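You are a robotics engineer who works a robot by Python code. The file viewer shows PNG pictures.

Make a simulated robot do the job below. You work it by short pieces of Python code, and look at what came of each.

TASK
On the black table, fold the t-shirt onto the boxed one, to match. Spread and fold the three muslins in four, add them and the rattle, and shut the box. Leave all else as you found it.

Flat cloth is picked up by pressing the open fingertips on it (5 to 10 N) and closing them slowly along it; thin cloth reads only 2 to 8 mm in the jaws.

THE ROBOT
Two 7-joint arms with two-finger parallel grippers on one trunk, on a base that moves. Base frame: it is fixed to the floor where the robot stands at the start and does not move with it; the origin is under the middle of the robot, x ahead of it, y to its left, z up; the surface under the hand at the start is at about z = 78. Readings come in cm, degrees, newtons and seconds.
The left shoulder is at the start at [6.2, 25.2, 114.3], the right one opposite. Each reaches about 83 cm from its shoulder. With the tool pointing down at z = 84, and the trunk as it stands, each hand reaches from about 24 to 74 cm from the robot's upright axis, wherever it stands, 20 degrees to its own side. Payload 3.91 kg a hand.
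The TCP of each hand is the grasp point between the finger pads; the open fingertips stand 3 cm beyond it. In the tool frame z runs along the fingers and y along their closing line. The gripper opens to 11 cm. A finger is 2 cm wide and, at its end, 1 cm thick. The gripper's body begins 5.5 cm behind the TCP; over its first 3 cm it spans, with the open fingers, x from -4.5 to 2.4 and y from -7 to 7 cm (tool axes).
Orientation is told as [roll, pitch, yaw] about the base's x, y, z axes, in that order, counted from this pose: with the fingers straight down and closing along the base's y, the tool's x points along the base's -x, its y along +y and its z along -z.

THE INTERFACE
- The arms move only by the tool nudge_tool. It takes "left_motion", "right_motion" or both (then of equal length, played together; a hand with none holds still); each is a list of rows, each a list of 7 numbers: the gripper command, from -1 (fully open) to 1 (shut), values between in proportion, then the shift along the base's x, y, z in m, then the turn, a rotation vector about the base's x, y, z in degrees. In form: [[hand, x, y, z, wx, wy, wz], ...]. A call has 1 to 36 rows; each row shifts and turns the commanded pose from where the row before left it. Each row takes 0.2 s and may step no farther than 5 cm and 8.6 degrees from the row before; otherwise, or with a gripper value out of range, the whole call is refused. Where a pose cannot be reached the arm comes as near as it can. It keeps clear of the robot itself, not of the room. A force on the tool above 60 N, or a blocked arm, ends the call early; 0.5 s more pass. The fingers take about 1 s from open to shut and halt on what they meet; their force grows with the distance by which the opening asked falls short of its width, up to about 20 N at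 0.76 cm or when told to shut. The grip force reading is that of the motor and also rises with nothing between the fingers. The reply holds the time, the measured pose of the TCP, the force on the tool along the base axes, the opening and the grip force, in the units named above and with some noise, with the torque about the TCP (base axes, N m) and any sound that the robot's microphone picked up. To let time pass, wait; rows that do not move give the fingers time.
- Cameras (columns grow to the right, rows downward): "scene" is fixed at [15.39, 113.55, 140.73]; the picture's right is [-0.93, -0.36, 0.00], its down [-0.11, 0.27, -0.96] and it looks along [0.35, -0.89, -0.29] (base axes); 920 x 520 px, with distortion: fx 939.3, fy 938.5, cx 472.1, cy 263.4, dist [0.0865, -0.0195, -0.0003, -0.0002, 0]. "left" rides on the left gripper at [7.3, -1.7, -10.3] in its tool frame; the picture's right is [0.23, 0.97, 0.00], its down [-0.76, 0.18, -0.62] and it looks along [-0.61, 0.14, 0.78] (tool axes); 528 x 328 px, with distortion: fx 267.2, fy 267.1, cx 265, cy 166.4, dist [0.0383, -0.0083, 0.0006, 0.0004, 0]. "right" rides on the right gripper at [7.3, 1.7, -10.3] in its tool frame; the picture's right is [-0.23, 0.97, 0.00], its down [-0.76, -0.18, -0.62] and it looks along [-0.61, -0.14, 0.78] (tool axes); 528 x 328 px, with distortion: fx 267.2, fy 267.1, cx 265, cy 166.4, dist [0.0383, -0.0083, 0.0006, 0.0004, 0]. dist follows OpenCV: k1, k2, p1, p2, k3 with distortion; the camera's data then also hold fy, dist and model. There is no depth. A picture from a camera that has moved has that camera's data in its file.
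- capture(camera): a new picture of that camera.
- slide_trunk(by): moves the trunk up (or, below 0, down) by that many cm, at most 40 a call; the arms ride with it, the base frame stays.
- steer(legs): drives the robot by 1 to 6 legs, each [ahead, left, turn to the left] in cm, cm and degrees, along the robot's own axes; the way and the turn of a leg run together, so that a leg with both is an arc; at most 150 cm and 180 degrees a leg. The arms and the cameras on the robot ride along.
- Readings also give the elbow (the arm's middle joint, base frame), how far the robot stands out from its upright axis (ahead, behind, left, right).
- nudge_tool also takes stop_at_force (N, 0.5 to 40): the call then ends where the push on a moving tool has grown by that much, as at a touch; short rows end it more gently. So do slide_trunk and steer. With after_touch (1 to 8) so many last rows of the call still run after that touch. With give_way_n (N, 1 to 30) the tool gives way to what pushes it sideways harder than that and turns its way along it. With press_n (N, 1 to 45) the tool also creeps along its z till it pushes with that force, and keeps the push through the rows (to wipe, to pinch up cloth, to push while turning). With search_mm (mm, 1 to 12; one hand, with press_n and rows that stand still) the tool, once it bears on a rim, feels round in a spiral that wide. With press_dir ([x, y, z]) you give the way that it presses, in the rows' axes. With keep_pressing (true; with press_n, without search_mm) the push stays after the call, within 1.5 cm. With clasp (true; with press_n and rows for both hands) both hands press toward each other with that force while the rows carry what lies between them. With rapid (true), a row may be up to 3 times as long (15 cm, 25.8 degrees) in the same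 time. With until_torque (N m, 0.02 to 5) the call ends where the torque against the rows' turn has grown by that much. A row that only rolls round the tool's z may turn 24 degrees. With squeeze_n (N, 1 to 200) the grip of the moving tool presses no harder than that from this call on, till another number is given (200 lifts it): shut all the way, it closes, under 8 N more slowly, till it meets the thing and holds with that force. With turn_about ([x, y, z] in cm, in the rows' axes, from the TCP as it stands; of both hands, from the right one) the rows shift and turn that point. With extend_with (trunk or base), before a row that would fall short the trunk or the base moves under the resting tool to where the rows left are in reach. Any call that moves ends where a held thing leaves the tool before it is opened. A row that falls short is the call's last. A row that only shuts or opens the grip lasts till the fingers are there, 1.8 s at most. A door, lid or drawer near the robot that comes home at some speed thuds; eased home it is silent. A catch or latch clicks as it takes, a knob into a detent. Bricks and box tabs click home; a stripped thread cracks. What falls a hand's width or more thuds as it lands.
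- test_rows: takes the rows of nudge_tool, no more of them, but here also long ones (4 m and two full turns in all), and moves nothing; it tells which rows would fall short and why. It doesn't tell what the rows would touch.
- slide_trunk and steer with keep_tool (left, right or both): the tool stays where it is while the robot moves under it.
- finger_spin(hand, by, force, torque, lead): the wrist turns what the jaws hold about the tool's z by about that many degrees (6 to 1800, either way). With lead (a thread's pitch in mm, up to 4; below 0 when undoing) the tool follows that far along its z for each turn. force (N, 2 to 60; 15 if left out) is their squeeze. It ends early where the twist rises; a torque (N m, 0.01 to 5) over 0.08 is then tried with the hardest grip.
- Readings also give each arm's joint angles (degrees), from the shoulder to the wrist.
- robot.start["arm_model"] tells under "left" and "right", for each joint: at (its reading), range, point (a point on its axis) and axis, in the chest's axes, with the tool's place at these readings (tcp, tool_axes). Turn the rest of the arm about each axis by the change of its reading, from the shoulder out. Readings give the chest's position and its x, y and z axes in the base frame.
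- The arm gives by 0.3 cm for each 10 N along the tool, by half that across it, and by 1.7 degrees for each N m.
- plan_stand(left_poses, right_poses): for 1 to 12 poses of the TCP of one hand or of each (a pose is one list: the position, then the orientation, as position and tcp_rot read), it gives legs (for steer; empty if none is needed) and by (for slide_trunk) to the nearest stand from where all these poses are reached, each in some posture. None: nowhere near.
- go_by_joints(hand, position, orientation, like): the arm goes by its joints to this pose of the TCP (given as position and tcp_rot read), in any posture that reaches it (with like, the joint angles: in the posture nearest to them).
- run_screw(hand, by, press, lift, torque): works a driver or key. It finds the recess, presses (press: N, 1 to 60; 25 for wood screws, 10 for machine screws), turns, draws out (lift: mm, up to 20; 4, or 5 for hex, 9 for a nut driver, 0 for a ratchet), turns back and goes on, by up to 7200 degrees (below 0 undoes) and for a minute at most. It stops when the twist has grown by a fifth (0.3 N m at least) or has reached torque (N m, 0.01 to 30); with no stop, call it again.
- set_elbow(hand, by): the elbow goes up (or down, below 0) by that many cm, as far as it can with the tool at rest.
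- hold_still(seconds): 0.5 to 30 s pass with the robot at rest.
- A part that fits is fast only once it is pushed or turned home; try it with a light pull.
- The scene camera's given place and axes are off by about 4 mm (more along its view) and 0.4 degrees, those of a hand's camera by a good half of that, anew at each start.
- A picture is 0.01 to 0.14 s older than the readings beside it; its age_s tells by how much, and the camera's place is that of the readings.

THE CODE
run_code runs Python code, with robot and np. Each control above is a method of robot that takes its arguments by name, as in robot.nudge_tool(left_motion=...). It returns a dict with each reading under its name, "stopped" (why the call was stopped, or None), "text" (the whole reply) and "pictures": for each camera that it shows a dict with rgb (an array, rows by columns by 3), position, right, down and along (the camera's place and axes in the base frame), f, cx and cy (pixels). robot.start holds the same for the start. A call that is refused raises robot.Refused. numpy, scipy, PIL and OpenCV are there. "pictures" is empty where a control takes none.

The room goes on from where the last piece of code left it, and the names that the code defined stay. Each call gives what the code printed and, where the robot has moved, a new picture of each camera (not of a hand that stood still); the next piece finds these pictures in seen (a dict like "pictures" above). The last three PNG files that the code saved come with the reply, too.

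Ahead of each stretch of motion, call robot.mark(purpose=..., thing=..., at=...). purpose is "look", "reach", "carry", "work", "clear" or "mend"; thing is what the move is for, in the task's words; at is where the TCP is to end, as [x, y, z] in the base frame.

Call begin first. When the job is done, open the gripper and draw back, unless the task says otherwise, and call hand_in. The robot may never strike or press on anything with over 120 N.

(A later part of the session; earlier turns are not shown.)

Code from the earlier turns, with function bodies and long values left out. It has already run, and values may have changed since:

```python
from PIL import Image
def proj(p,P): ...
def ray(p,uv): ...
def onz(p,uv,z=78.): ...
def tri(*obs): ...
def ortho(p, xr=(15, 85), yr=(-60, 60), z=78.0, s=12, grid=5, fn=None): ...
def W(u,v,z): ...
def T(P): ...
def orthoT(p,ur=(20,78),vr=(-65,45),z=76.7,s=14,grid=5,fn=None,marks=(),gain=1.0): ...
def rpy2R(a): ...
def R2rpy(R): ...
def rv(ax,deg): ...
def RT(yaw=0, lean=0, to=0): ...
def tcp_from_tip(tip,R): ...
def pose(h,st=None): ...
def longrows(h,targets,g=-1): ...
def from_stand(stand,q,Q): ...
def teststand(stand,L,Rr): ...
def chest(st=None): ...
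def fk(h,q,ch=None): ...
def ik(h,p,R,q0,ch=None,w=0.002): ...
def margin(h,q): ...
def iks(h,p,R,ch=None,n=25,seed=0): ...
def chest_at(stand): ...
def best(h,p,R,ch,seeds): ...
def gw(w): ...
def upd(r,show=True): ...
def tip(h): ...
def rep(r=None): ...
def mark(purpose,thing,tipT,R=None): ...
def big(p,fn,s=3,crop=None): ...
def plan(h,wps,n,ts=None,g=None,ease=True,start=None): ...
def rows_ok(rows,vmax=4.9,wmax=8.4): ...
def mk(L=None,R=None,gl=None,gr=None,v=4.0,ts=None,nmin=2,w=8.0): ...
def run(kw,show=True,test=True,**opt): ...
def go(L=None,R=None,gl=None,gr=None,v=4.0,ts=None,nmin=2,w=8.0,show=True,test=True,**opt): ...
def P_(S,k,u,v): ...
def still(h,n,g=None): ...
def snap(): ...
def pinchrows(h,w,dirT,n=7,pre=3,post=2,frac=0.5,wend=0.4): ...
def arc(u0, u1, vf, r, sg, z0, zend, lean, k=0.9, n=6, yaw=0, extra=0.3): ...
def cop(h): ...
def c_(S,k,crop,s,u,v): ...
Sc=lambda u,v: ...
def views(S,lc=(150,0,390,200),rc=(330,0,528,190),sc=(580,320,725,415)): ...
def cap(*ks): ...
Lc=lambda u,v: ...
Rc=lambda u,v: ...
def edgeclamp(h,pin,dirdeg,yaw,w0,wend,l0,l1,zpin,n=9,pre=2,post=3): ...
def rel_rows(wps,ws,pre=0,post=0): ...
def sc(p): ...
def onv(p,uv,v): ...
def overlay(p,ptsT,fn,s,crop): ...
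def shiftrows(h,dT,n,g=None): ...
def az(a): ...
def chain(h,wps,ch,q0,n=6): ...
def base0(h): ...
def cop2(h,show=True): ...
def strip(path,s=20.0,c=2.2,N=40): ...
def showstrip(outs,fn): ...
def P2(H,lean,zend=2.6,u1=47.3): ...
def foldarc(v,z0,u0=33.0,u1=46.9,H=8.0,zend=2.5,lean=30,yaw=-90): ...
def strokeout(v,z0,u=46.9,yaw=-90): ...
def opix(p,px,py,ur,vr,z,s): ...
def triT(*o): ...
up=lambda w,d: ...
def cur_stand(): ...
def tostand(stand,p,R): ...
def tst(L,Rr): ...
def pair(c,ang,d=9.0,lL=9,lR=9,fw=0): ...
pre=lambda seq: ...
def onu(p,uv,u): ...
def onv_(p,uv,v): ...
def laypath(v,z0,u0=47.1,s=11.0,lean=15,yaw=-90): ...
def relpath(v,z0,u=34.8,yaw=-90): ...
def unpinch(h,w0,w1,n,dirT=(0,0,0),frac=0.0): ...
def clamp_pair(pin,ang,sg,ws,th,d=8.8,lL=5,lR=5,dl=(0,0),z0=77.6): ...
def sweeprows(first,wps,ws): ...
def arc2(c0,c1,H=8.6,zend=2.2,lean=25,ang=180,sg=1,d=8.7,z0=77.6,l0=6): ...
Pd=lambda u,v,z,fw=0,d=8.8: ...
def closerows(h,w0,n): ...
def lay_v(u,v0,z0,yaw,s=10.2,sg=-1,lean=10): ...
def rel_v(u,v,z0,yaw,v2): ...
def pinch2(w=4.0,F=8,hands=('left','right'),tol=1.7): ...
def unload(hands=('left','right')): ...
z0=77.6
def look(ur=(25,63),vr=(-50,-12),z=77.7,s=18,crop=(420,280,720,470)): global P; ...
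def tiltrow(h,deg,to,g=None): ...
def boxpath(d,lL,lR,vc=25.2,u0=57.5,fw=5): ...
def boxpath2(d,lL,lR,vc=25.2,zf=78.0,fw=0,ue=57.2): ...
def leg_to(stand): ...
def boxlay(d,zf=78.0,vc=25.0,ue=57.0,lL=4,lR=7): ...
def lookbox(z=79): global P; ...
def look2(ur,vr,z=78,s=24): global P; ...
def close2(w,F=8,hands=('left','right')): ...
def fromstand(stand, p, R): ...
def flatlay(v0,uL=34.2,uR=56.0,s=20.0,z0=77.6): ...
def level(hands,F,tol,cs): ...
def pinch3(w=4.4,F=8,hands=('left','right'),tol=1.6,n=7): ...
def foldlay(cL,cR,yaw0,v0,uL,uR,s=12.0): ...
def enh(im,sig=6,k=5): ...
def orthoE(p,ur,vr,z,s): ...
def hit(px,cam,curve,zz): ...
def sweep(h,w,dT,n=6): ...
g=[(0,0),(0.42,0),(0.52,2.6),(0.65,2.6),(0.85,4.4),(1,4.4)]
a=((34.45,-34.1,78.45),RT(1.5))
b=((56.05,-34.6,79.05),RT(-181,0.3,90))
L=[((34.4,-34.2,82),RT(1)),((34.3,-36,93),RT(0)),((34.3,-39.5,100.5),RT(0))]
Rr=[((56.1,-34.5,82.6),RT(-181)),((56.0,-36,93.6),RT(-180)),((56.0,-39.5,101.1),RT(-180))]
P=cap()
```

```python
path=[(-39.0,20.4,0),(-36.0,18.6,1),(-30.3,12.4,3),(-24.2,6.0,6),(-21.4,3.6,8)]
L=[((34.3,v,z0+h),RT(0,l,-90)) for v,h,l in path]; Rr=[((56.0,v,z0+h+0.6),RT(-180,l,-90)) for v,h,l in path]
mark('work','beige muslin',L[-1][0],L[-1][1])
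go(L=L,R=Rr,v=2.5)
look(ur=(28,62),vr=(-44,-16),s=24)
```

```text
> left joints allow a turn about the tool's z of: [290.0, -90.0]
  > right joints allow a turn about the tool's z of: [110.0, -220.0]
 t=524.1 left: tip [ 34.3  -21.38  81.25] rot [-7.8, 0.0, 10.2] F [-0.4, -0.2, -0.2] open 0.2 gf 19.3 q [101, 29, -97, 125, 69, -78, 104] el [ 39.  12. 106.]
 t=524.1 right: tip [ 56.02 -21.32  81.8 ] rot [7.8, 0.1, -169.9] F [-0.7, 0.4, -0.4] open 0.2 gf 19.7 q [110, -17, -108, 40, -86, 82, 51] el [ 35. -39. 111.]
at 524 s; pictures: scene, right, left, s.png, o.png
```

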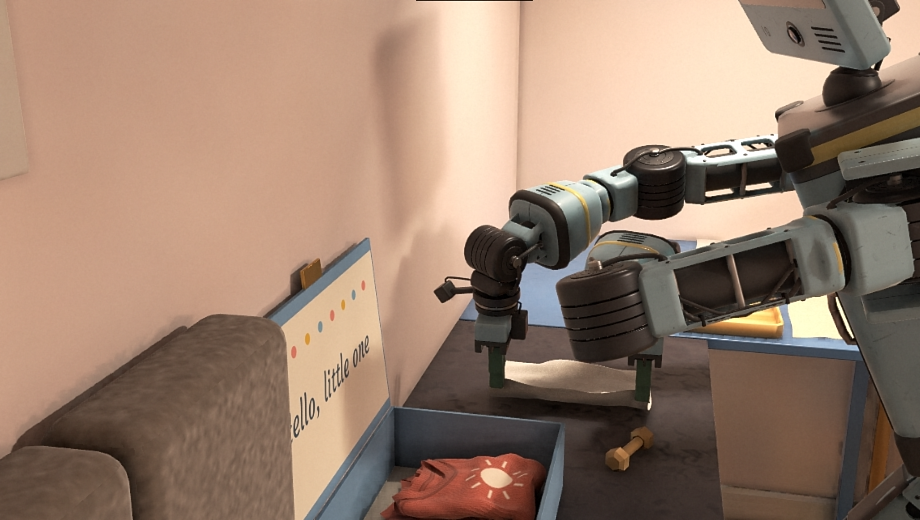

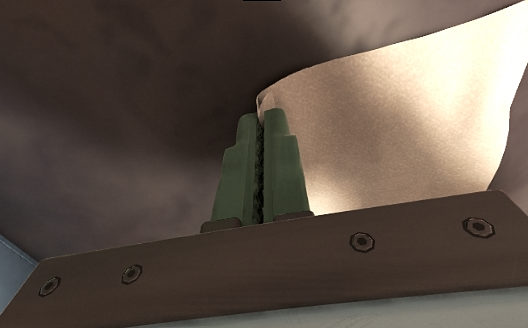

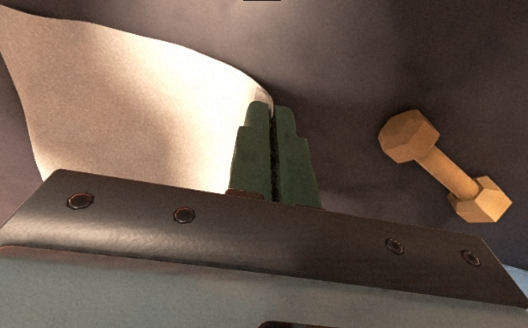

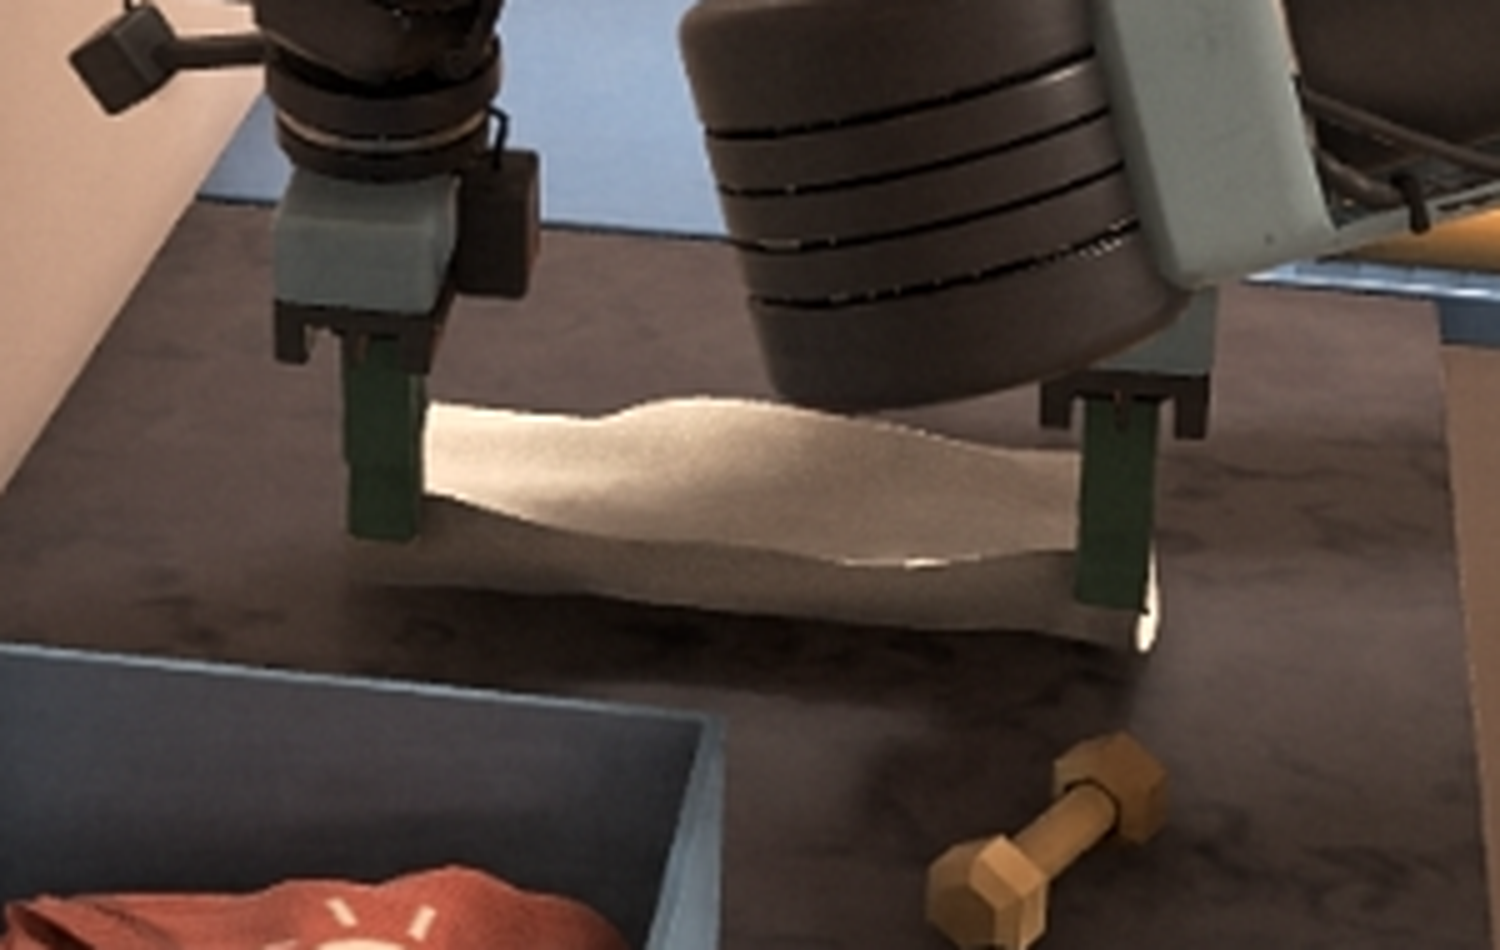

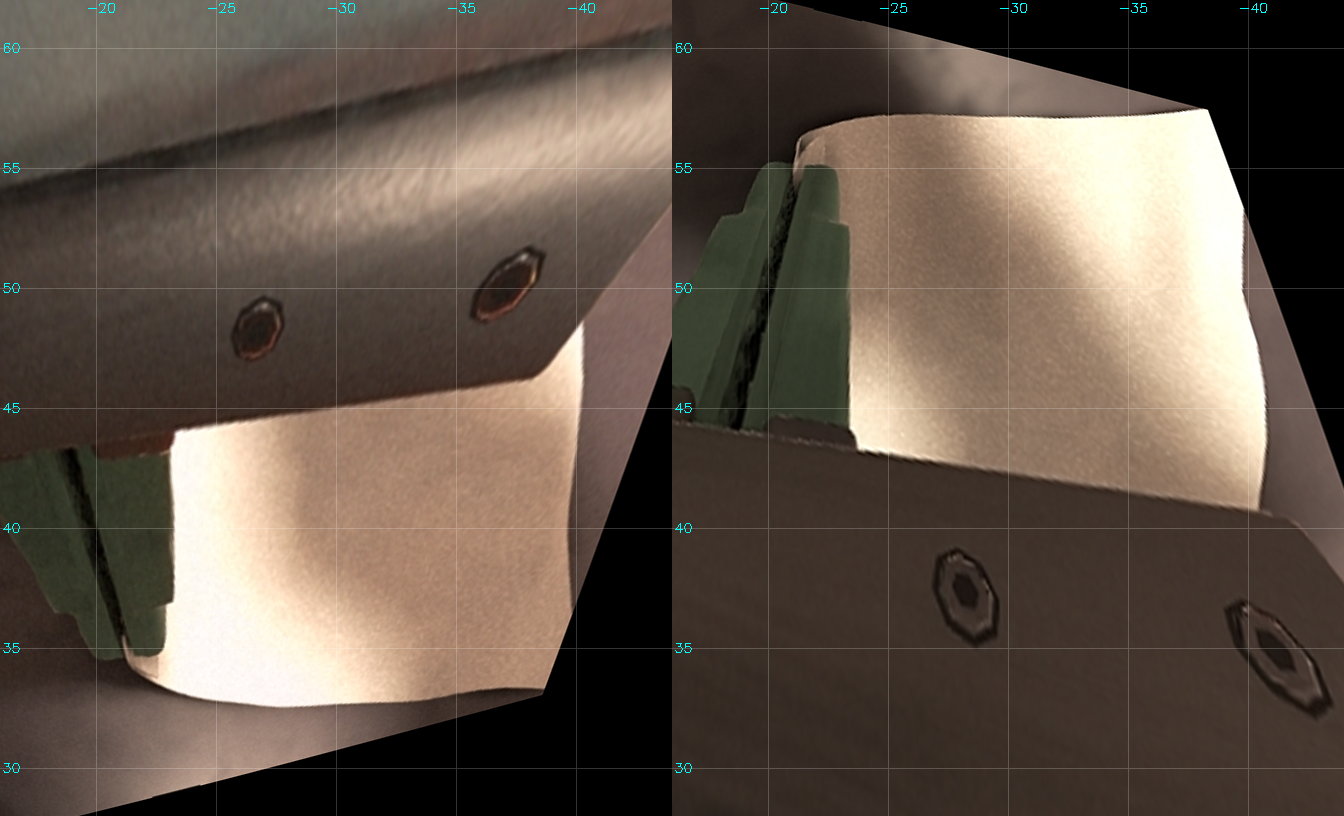

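```python
path=[(-24.3,6.8,6),(-28.8,9.2,0),(-33.3,7.0,-6),(-36.4,3.9,-4),(-37.0,2.2,0),(-36.8,0.55,-0.7)]
L=[((34.3,v,z0+h),RT(0,l,-90)) for v,h,l in path]; Rr=[((56.0,v,z0+h+0.6),RT(-180,l-(0.15 if h<1 else 0),-90)) for v,h,l in path]
mark('work','beige muslin',L[-1][0],L[-1][1])
go(L=L,R=Rr,v=2.0)
look(ur=(28,62),vr=(-46,-20),s=24)
Image.fromarray(np.hstack([orthoE(P['left'],(30,46),(-43,-25),77.8,40),orthoE(P['right'],(44,60),(-43,-25),78.4,40)])).save('e.png')
```

```text
> left joints allow a turn about the tool's z of: [280.0, -70.0]
  > right joints allow a turn about the tool's z of: [120.0, -220.0]
 t=527.9 left: tip [ 34.26 -36.82  78.15] rot [0.4, 0.1, 9.8] F [-0.8, -0.2, -0.1] open 0.2 gf 20.0 q [100, -4, -100, 92, 74, -83, 104] el [ 39.  -7. 105.]
 t=527.9 right: tip [ 56.09 -36.79  78.66] rot [-0.8, 0.1, -169.9] F [-0.6, 0.1, -0.3] open 0.2 gf 20.2 q [110, 14, -106, 69, -89, 71, 49] el [ 35. -57. 110.]
at 528 s; pictures: scene, right, left, s.png, o.png, e.png
```

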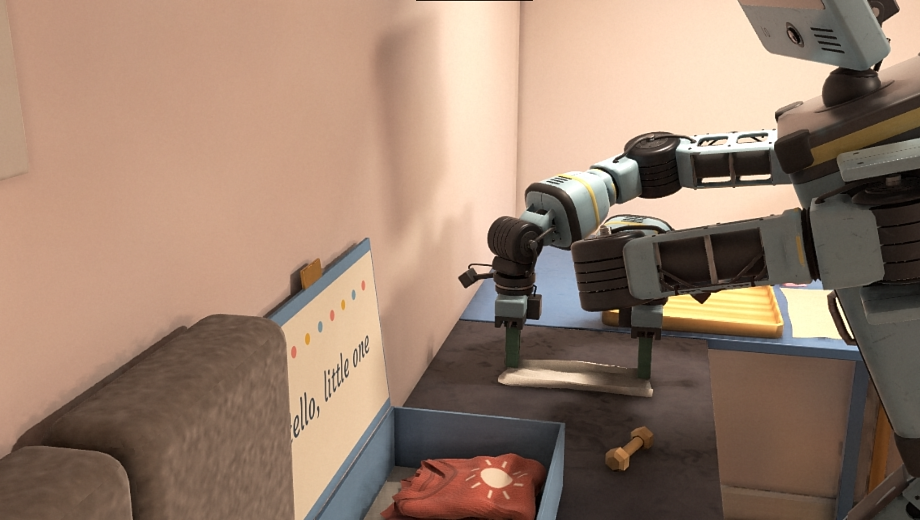

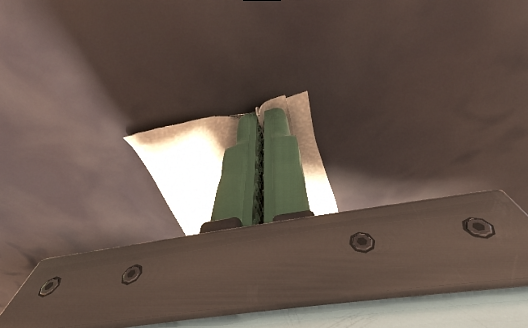

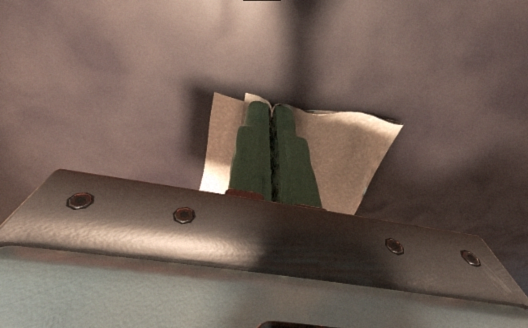

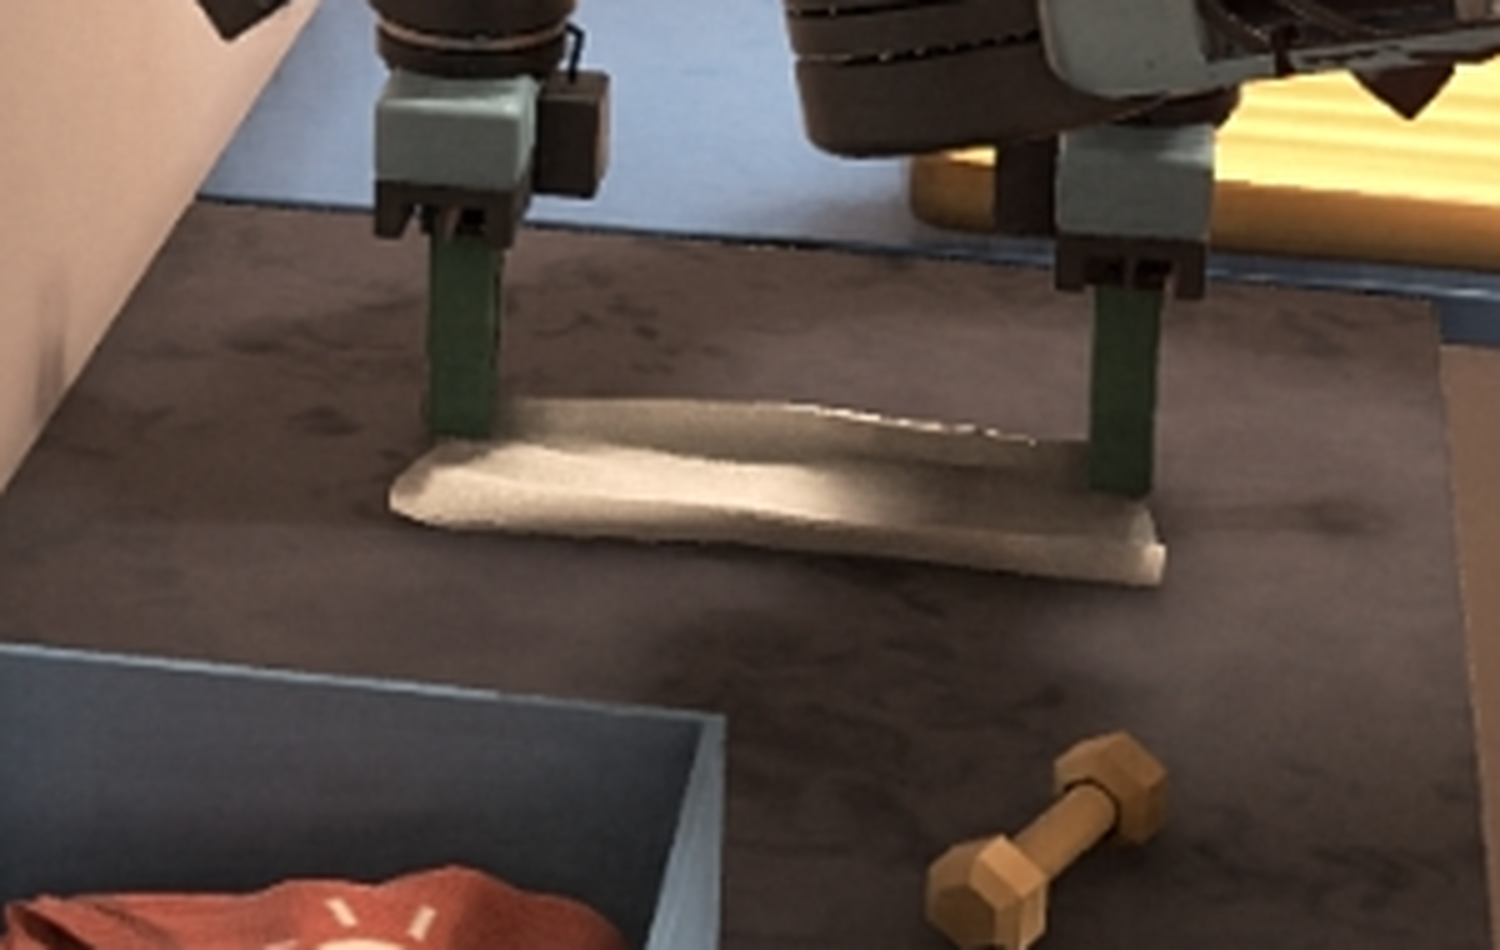

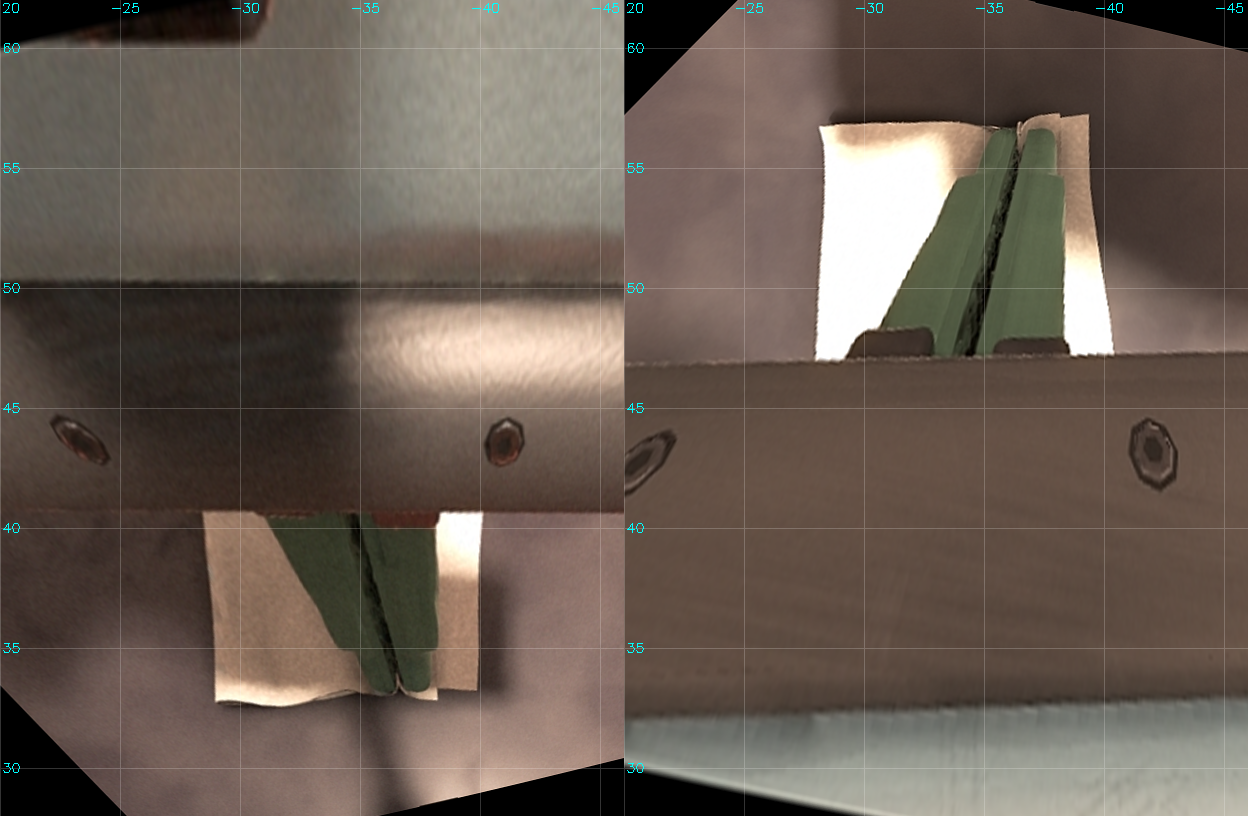

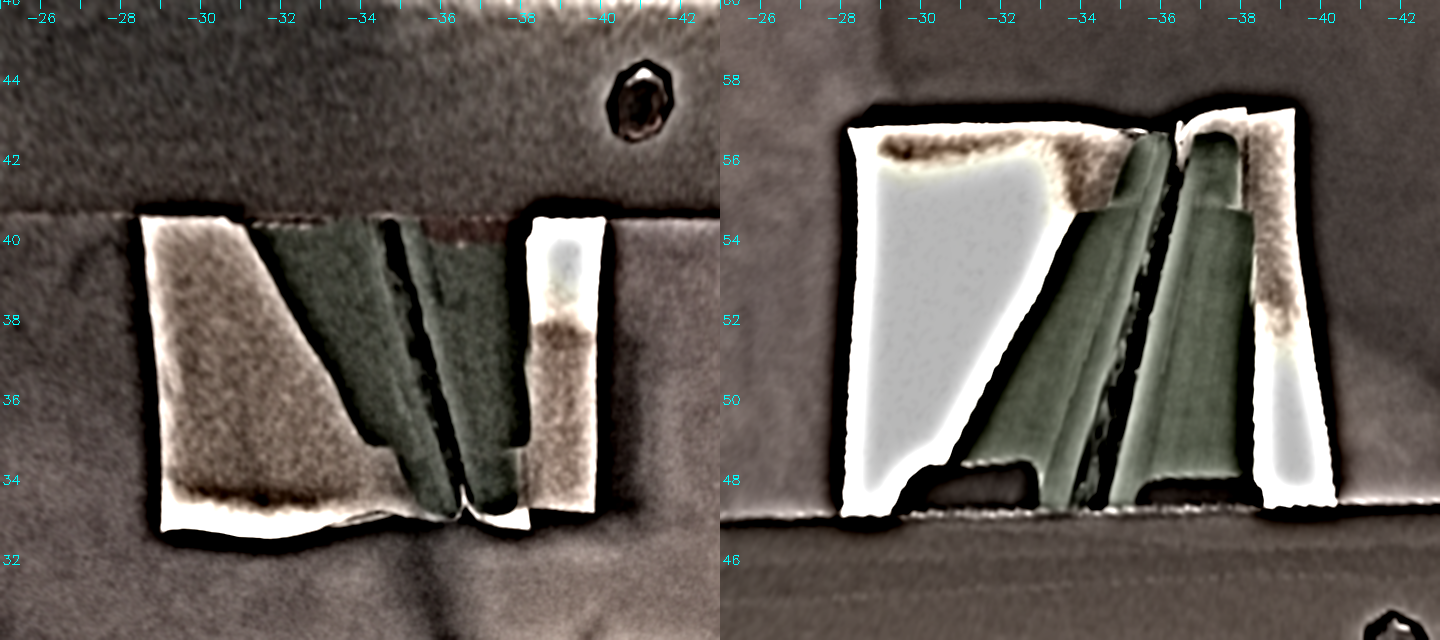

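```python
mark('work','beige muslin',(34.3,-35.0,77.8),RT(0))
base0('left');base0('right')
run({h+'_motion':still(h,4) for h in ('left','right')},test=False,press_n=5,keep_pressing=True,show=False)
cop2('left');cop2('right')
d=tuple(az(90))
run({h+'_motion':unpinch(h,0.2,4.0,7,d,0.5)+still(h,1,4.0) for h in ('left','right')},test=False,press_n=5,keep_pressing=True)
cop2('left');cop2('right')
look(ur=(28,62),vr=(-46,-20),s=24)
Image.fromarray(np.hstack([orthoE(P['left'],(30,46),(-43,-25),77.8,40),orthoE(P['right'],(44,60),(-43,-25),78.4,40)])).save('e.png')
```

```text
left CoP along tool y (az 90) 0.06 tool x 0.63 F [0.9 1.3 8. ] tip [ 34.24 -36.83  77.78]
right CoP along tool y (az -90) 0.05 tool x -0.28 F [-0.4 -0.9  5.3] tip [ 56.08 -36.82  78.41]
  > left joints allow a turn about the tool's z of: [280.0, -90.0]
  > right joints allow a turn about the tool's z of: [120.0, -220.0]
 t=531.0 left: tip [ 34.19 -35.08  77.77] rot [0.4, -0.2, 9.8] F [-0.5, -1.5, 5.0] open 4.01 gf 0.0 q [100, -1, -100, 96, 73, -82, 105] el [ 39.  -5. 105.]
 t=531.0 right: tip [ 56.02 -34.96  78.39] rot [-0.5, -0.1, -169.9] F [-0.3, -0.8, 3.5] open 3.91 gf 0.0 q [109, 11, -105, 66, -89, 72, 50] el [ 35. -56. 110.]
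left CoP along tool y (az 90) -1.72 tool x 0.68 F [ 0.1 -1.3  5.1] tip [ 34.19 -35.08  77.77]
right CoP along tool y (az -90) 0.11 tool x 0.02 F [ 0.1 -0.9  3.8] tip [ 56.02 -34.96  78.39]
at 531 s; pictures: scene, right, left, s.png, o.png, e.png
```

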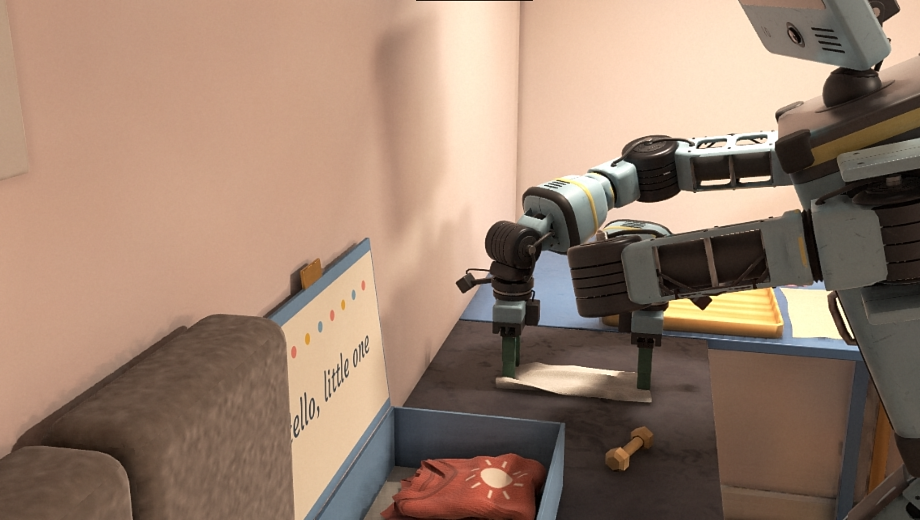

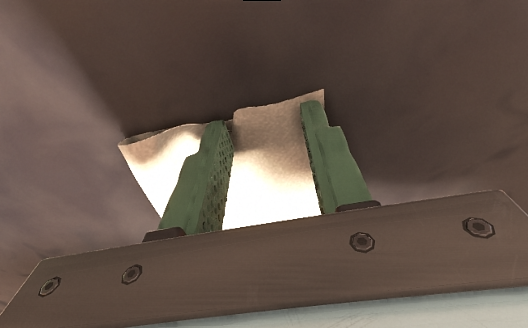

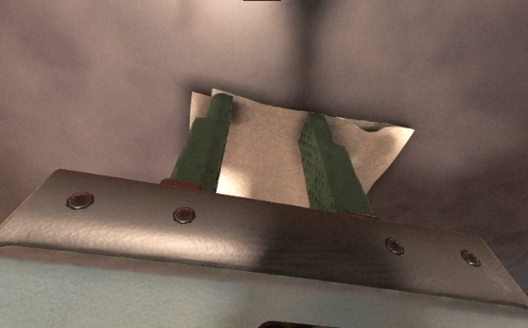

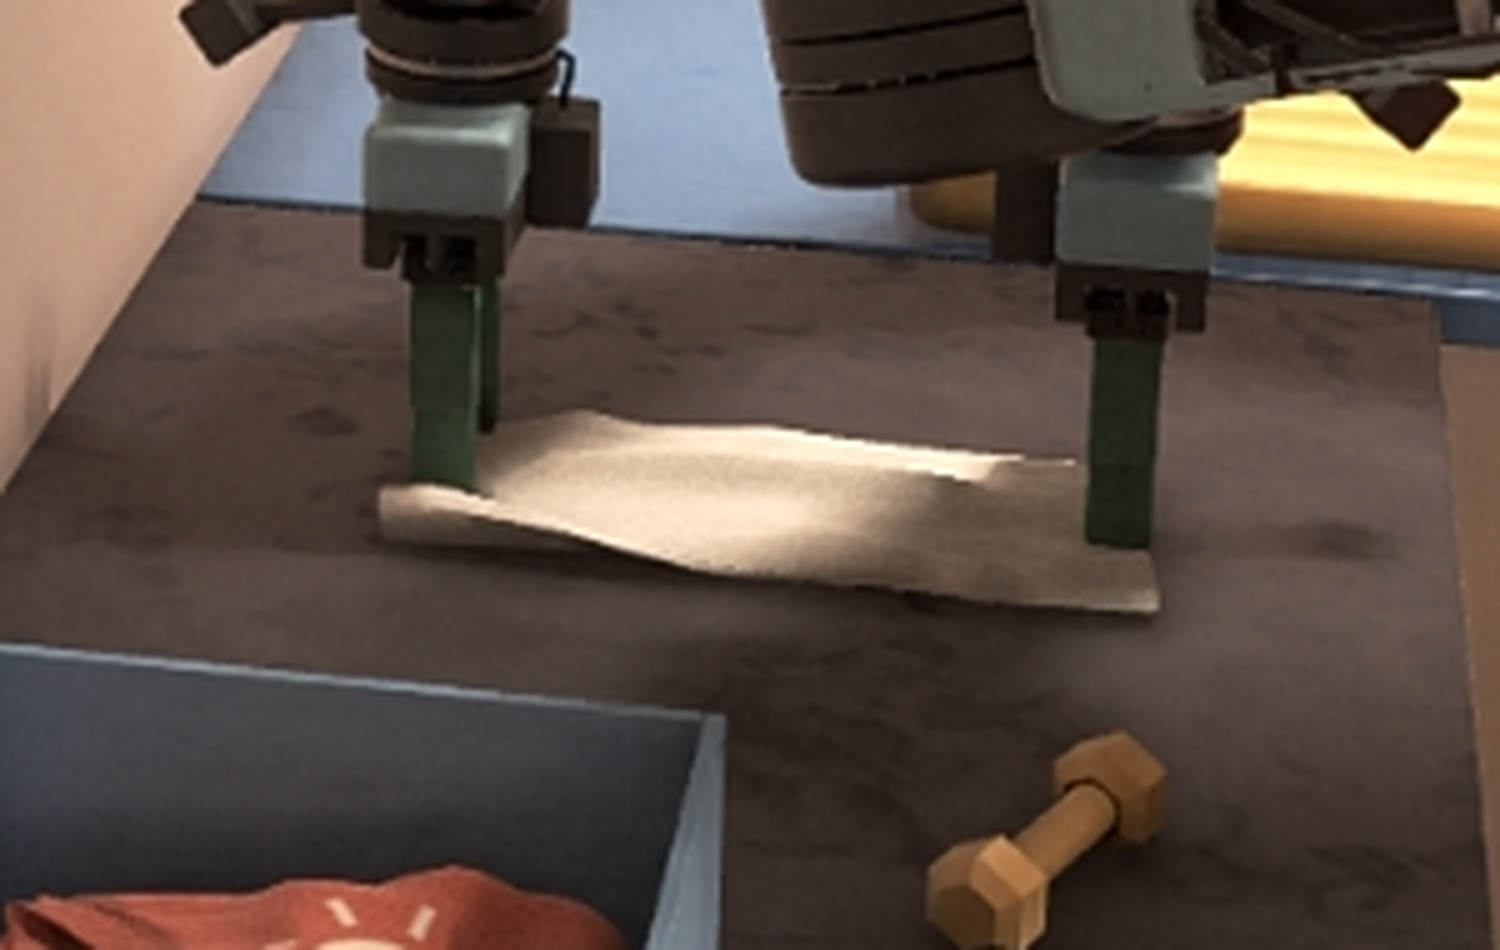

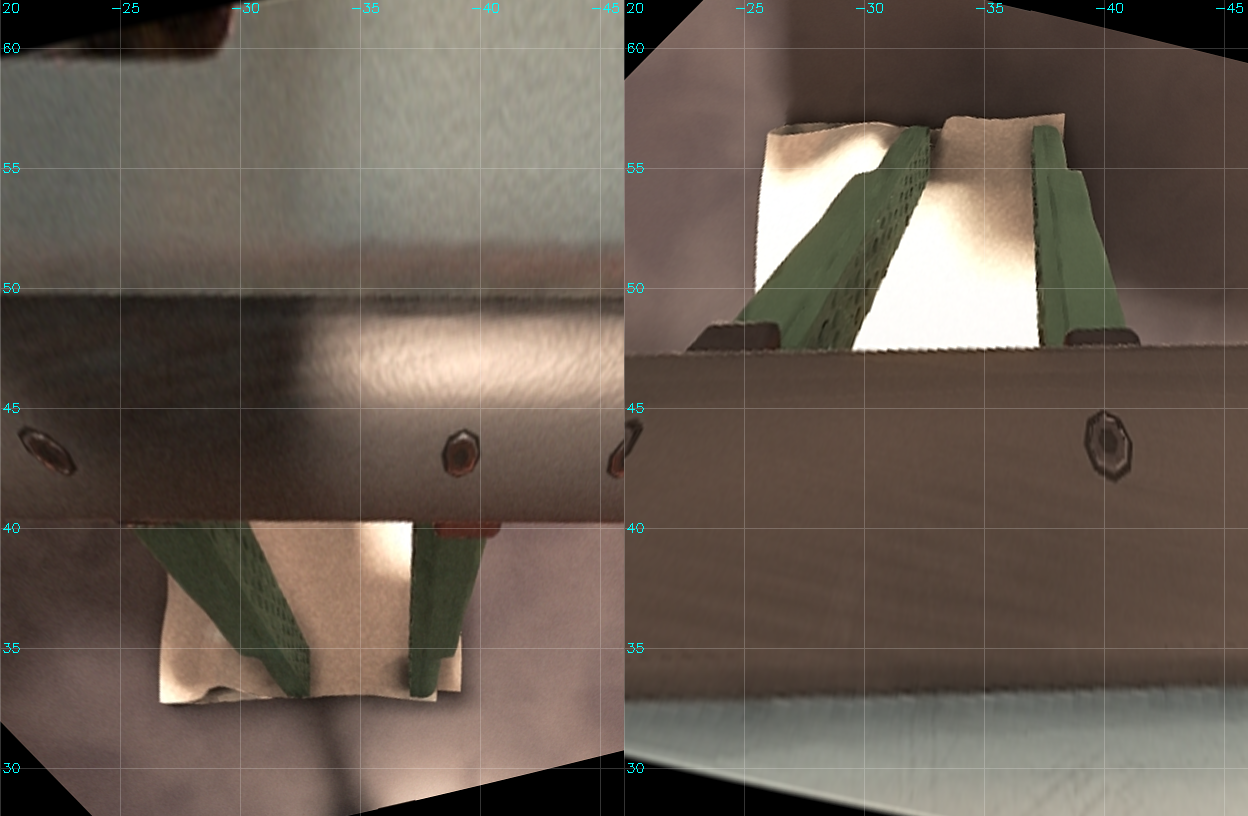

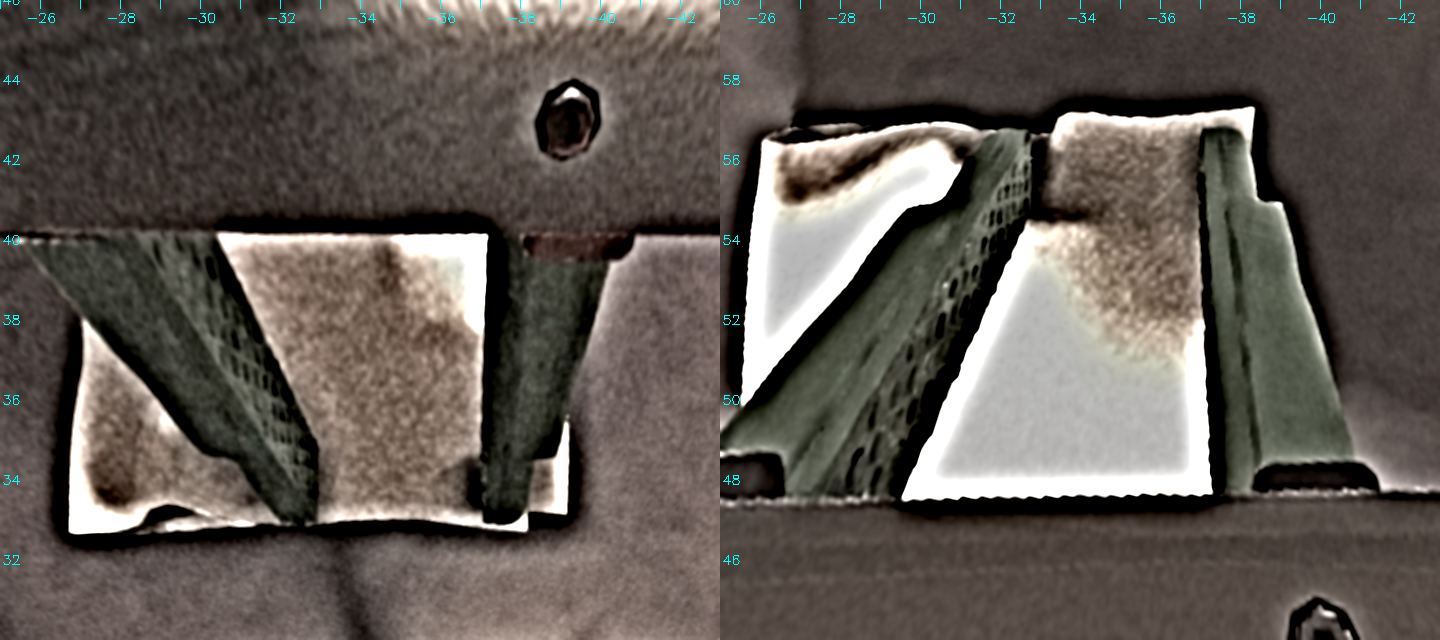

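```python
tl,tr=tip('left'),tip('right')
L=[((tl[0],tl[1],80.6),RT(0))]; Rr=[((tr[0],tr[1],81.2),RT(-180))]
for cc,ang,d,z,lL,lR in [((45.0,-33.8),138,17,83,1,3),((45.0,-32.7),90,10.8,82,2,8)]:
    a,b=pair((*cc,z),ang,d,lL,lR,0); L.append(a); Rr.append(b)
mark('reach','beige muslin',L[-1][0],L[-1][1])
g=[(0,4.0),(0.4,4.0),(0.7,4.5),(1,4.5)]
go(L=L,R=Rr,gl=g,gr=g,v=3.2)
look(ur=(28,62),vr=(-46,-20),s=24)
Image.fromarray(orthoE(P['right'],(30,60),(-43,-29),78.4,36)).save('e.png')
```

```text
> left joints allow a turn about the tool's z of: [170.0, -190.0]
  > right joints allow a turn about the tool's z of: [10.0, -320.0]
 t=534.6 left: tip [ 45.03 -27.21  81.84] rot [0.0, -1.9, -80.2] F [-0.5, -0.2, -0.2] open 4.32 gf 0.1 q [109, 14, -100, 95, 82, -77, -2] el [ 41.   3. 110.]
 t=534.6 right: tip [ 44.96 -38.02  82.31] rot [-0.2, -8.2, 100.3] F [-0.6, 0.3, -0.6] open 4.57 gf 0.1 q [113, 32, -105, 104, -93, 67, 155] el [ 30. -67. 113.]
at 535 s; pictures: scene, right, left, s.png, o.png, e.png
```

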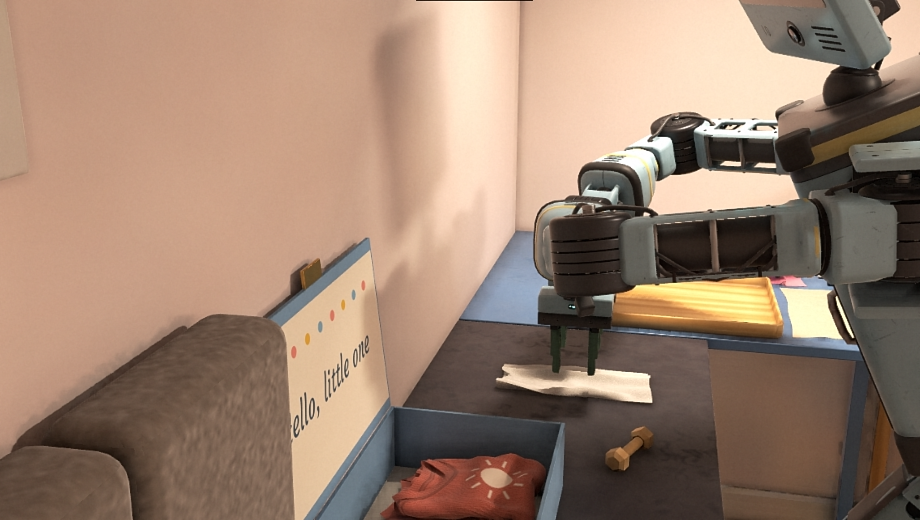

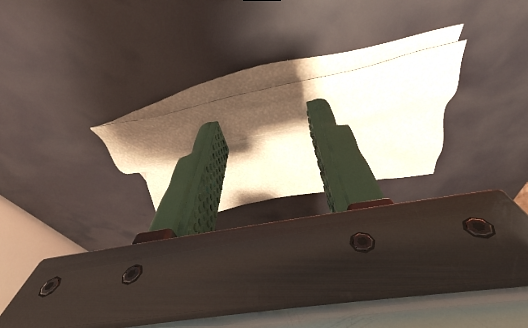

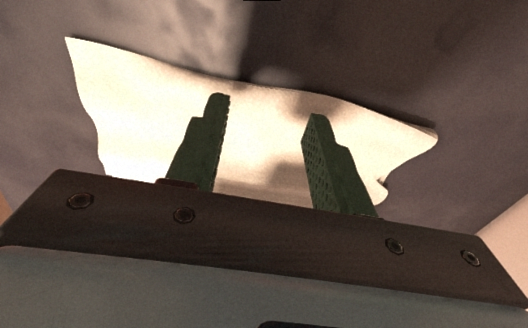

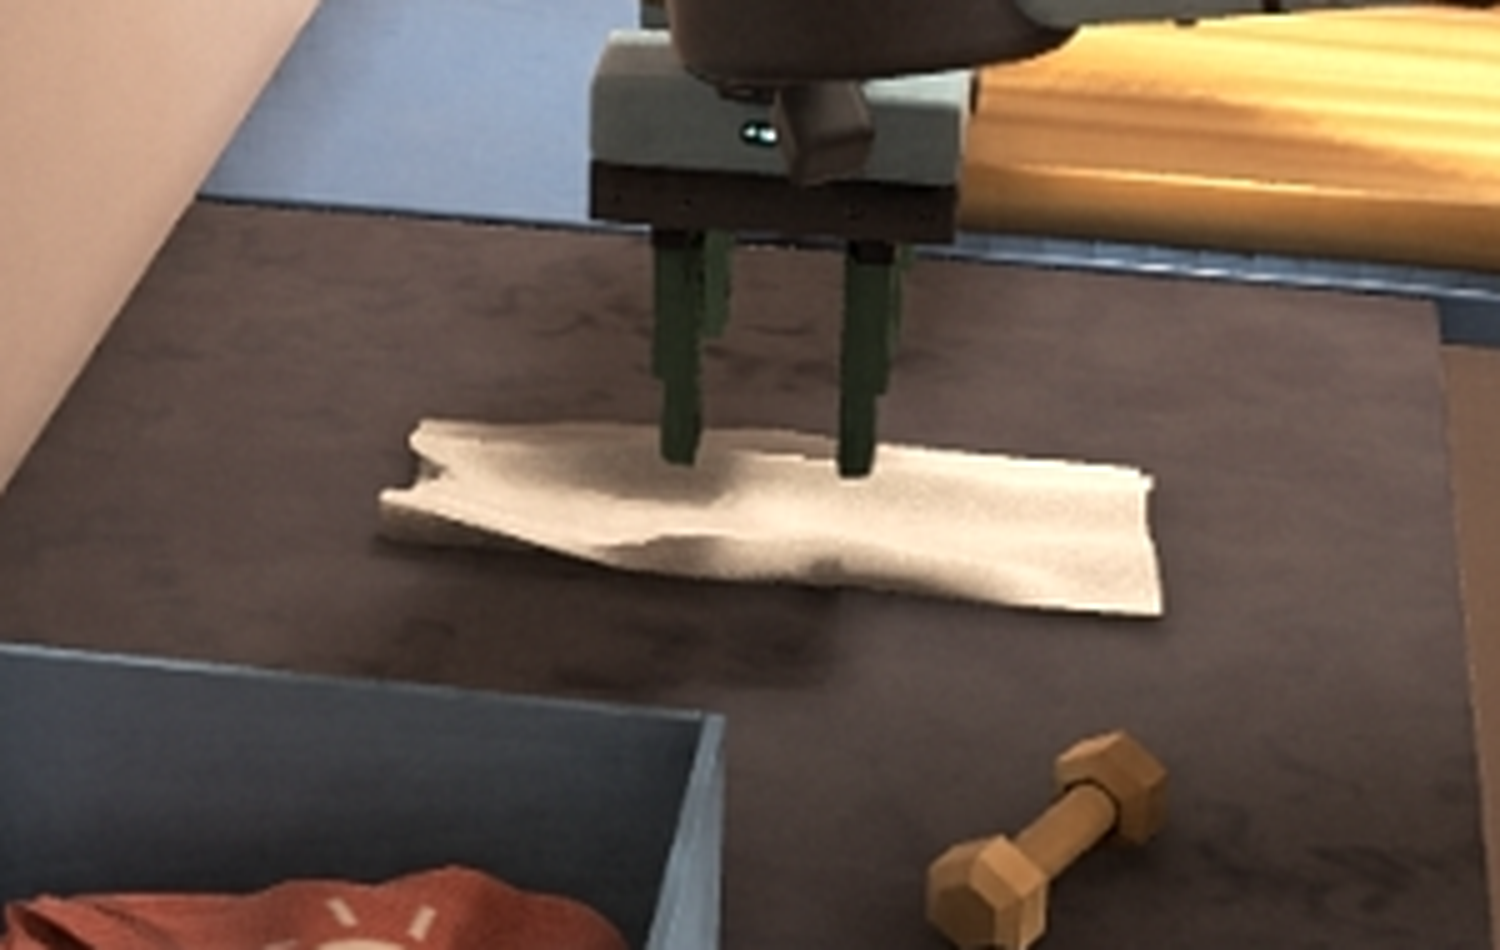

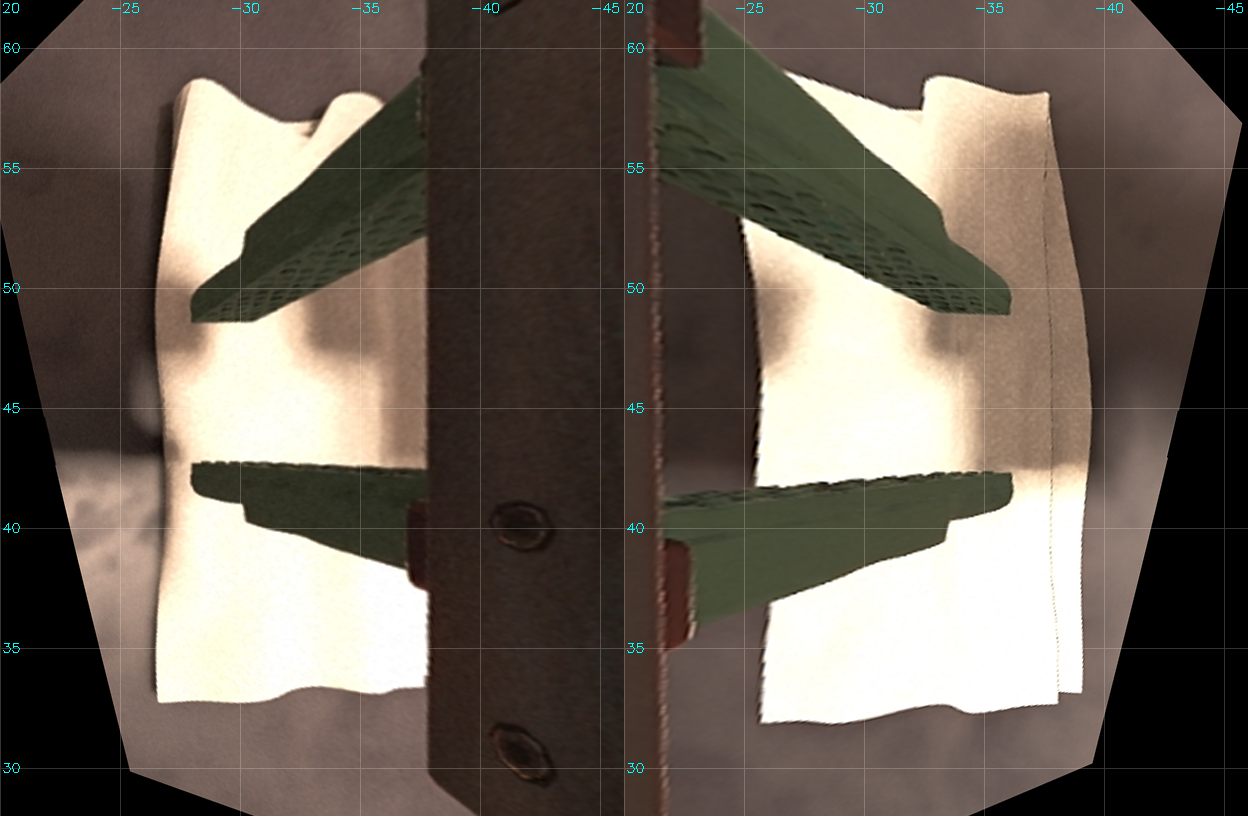

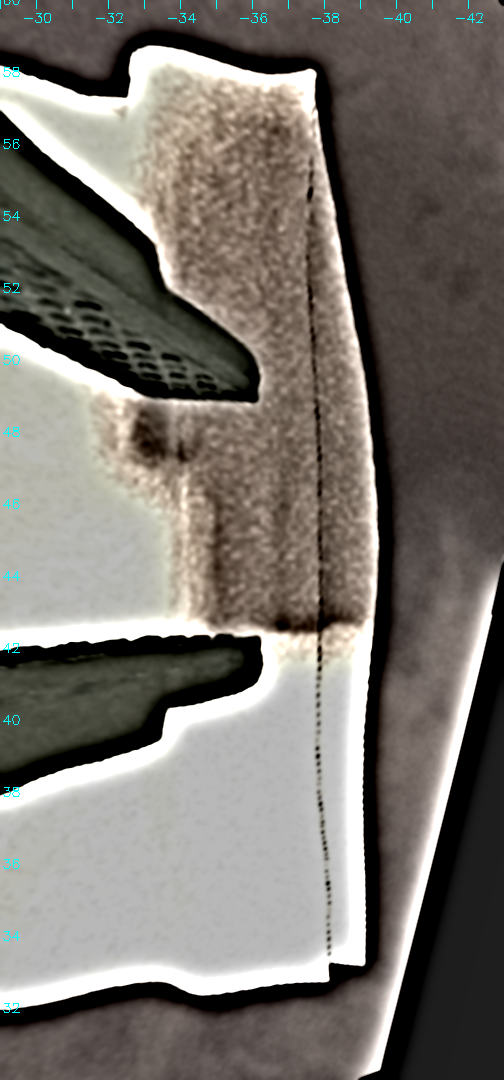

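```python
a,b=pair((44.88,-32.87,78.55),91.2,10.35,2,10,0)
print(np.round(a[0],2),np.round(b[0],2))
mark('reach','beige muslin',(a[0][0],a[0][1],77.8),a[1])
b=((b[0][0],b[0][1]-0.1,b[0][2]),b[1])
go(L=[a],R=[b],v=2.0,nmin=3,show=False)
print(pinch3(4.5,tol=1.8,n=6))
look(ur=(28,62),vr=(-46,-20),s=24)
```

```text
[ 44.77 -27.7   78.55] [ 44.99 -38.04  79.15]
left CoP along tool y (az 1) 0.46 tool x 0.74 F [-0.1  1.3 11.3] tip [ 44.81 -27.69  77.67]
right CoP along tool y (az -179) 1.27 tool x 1.34 F [ 0.2 -2.2 10.9] tip [ 45.06 -37.91  78.44]
[(0.48, 2.9, 543.5), (0.44, 4.7, 543.5)]
[(0.19, 20.3, np.float64(77.67), 544.7), (0.41, 3.5, np.float64(78.45), 544.7)]
True
at 545 s; pictures: scene, right, left, s.png, o.png
```

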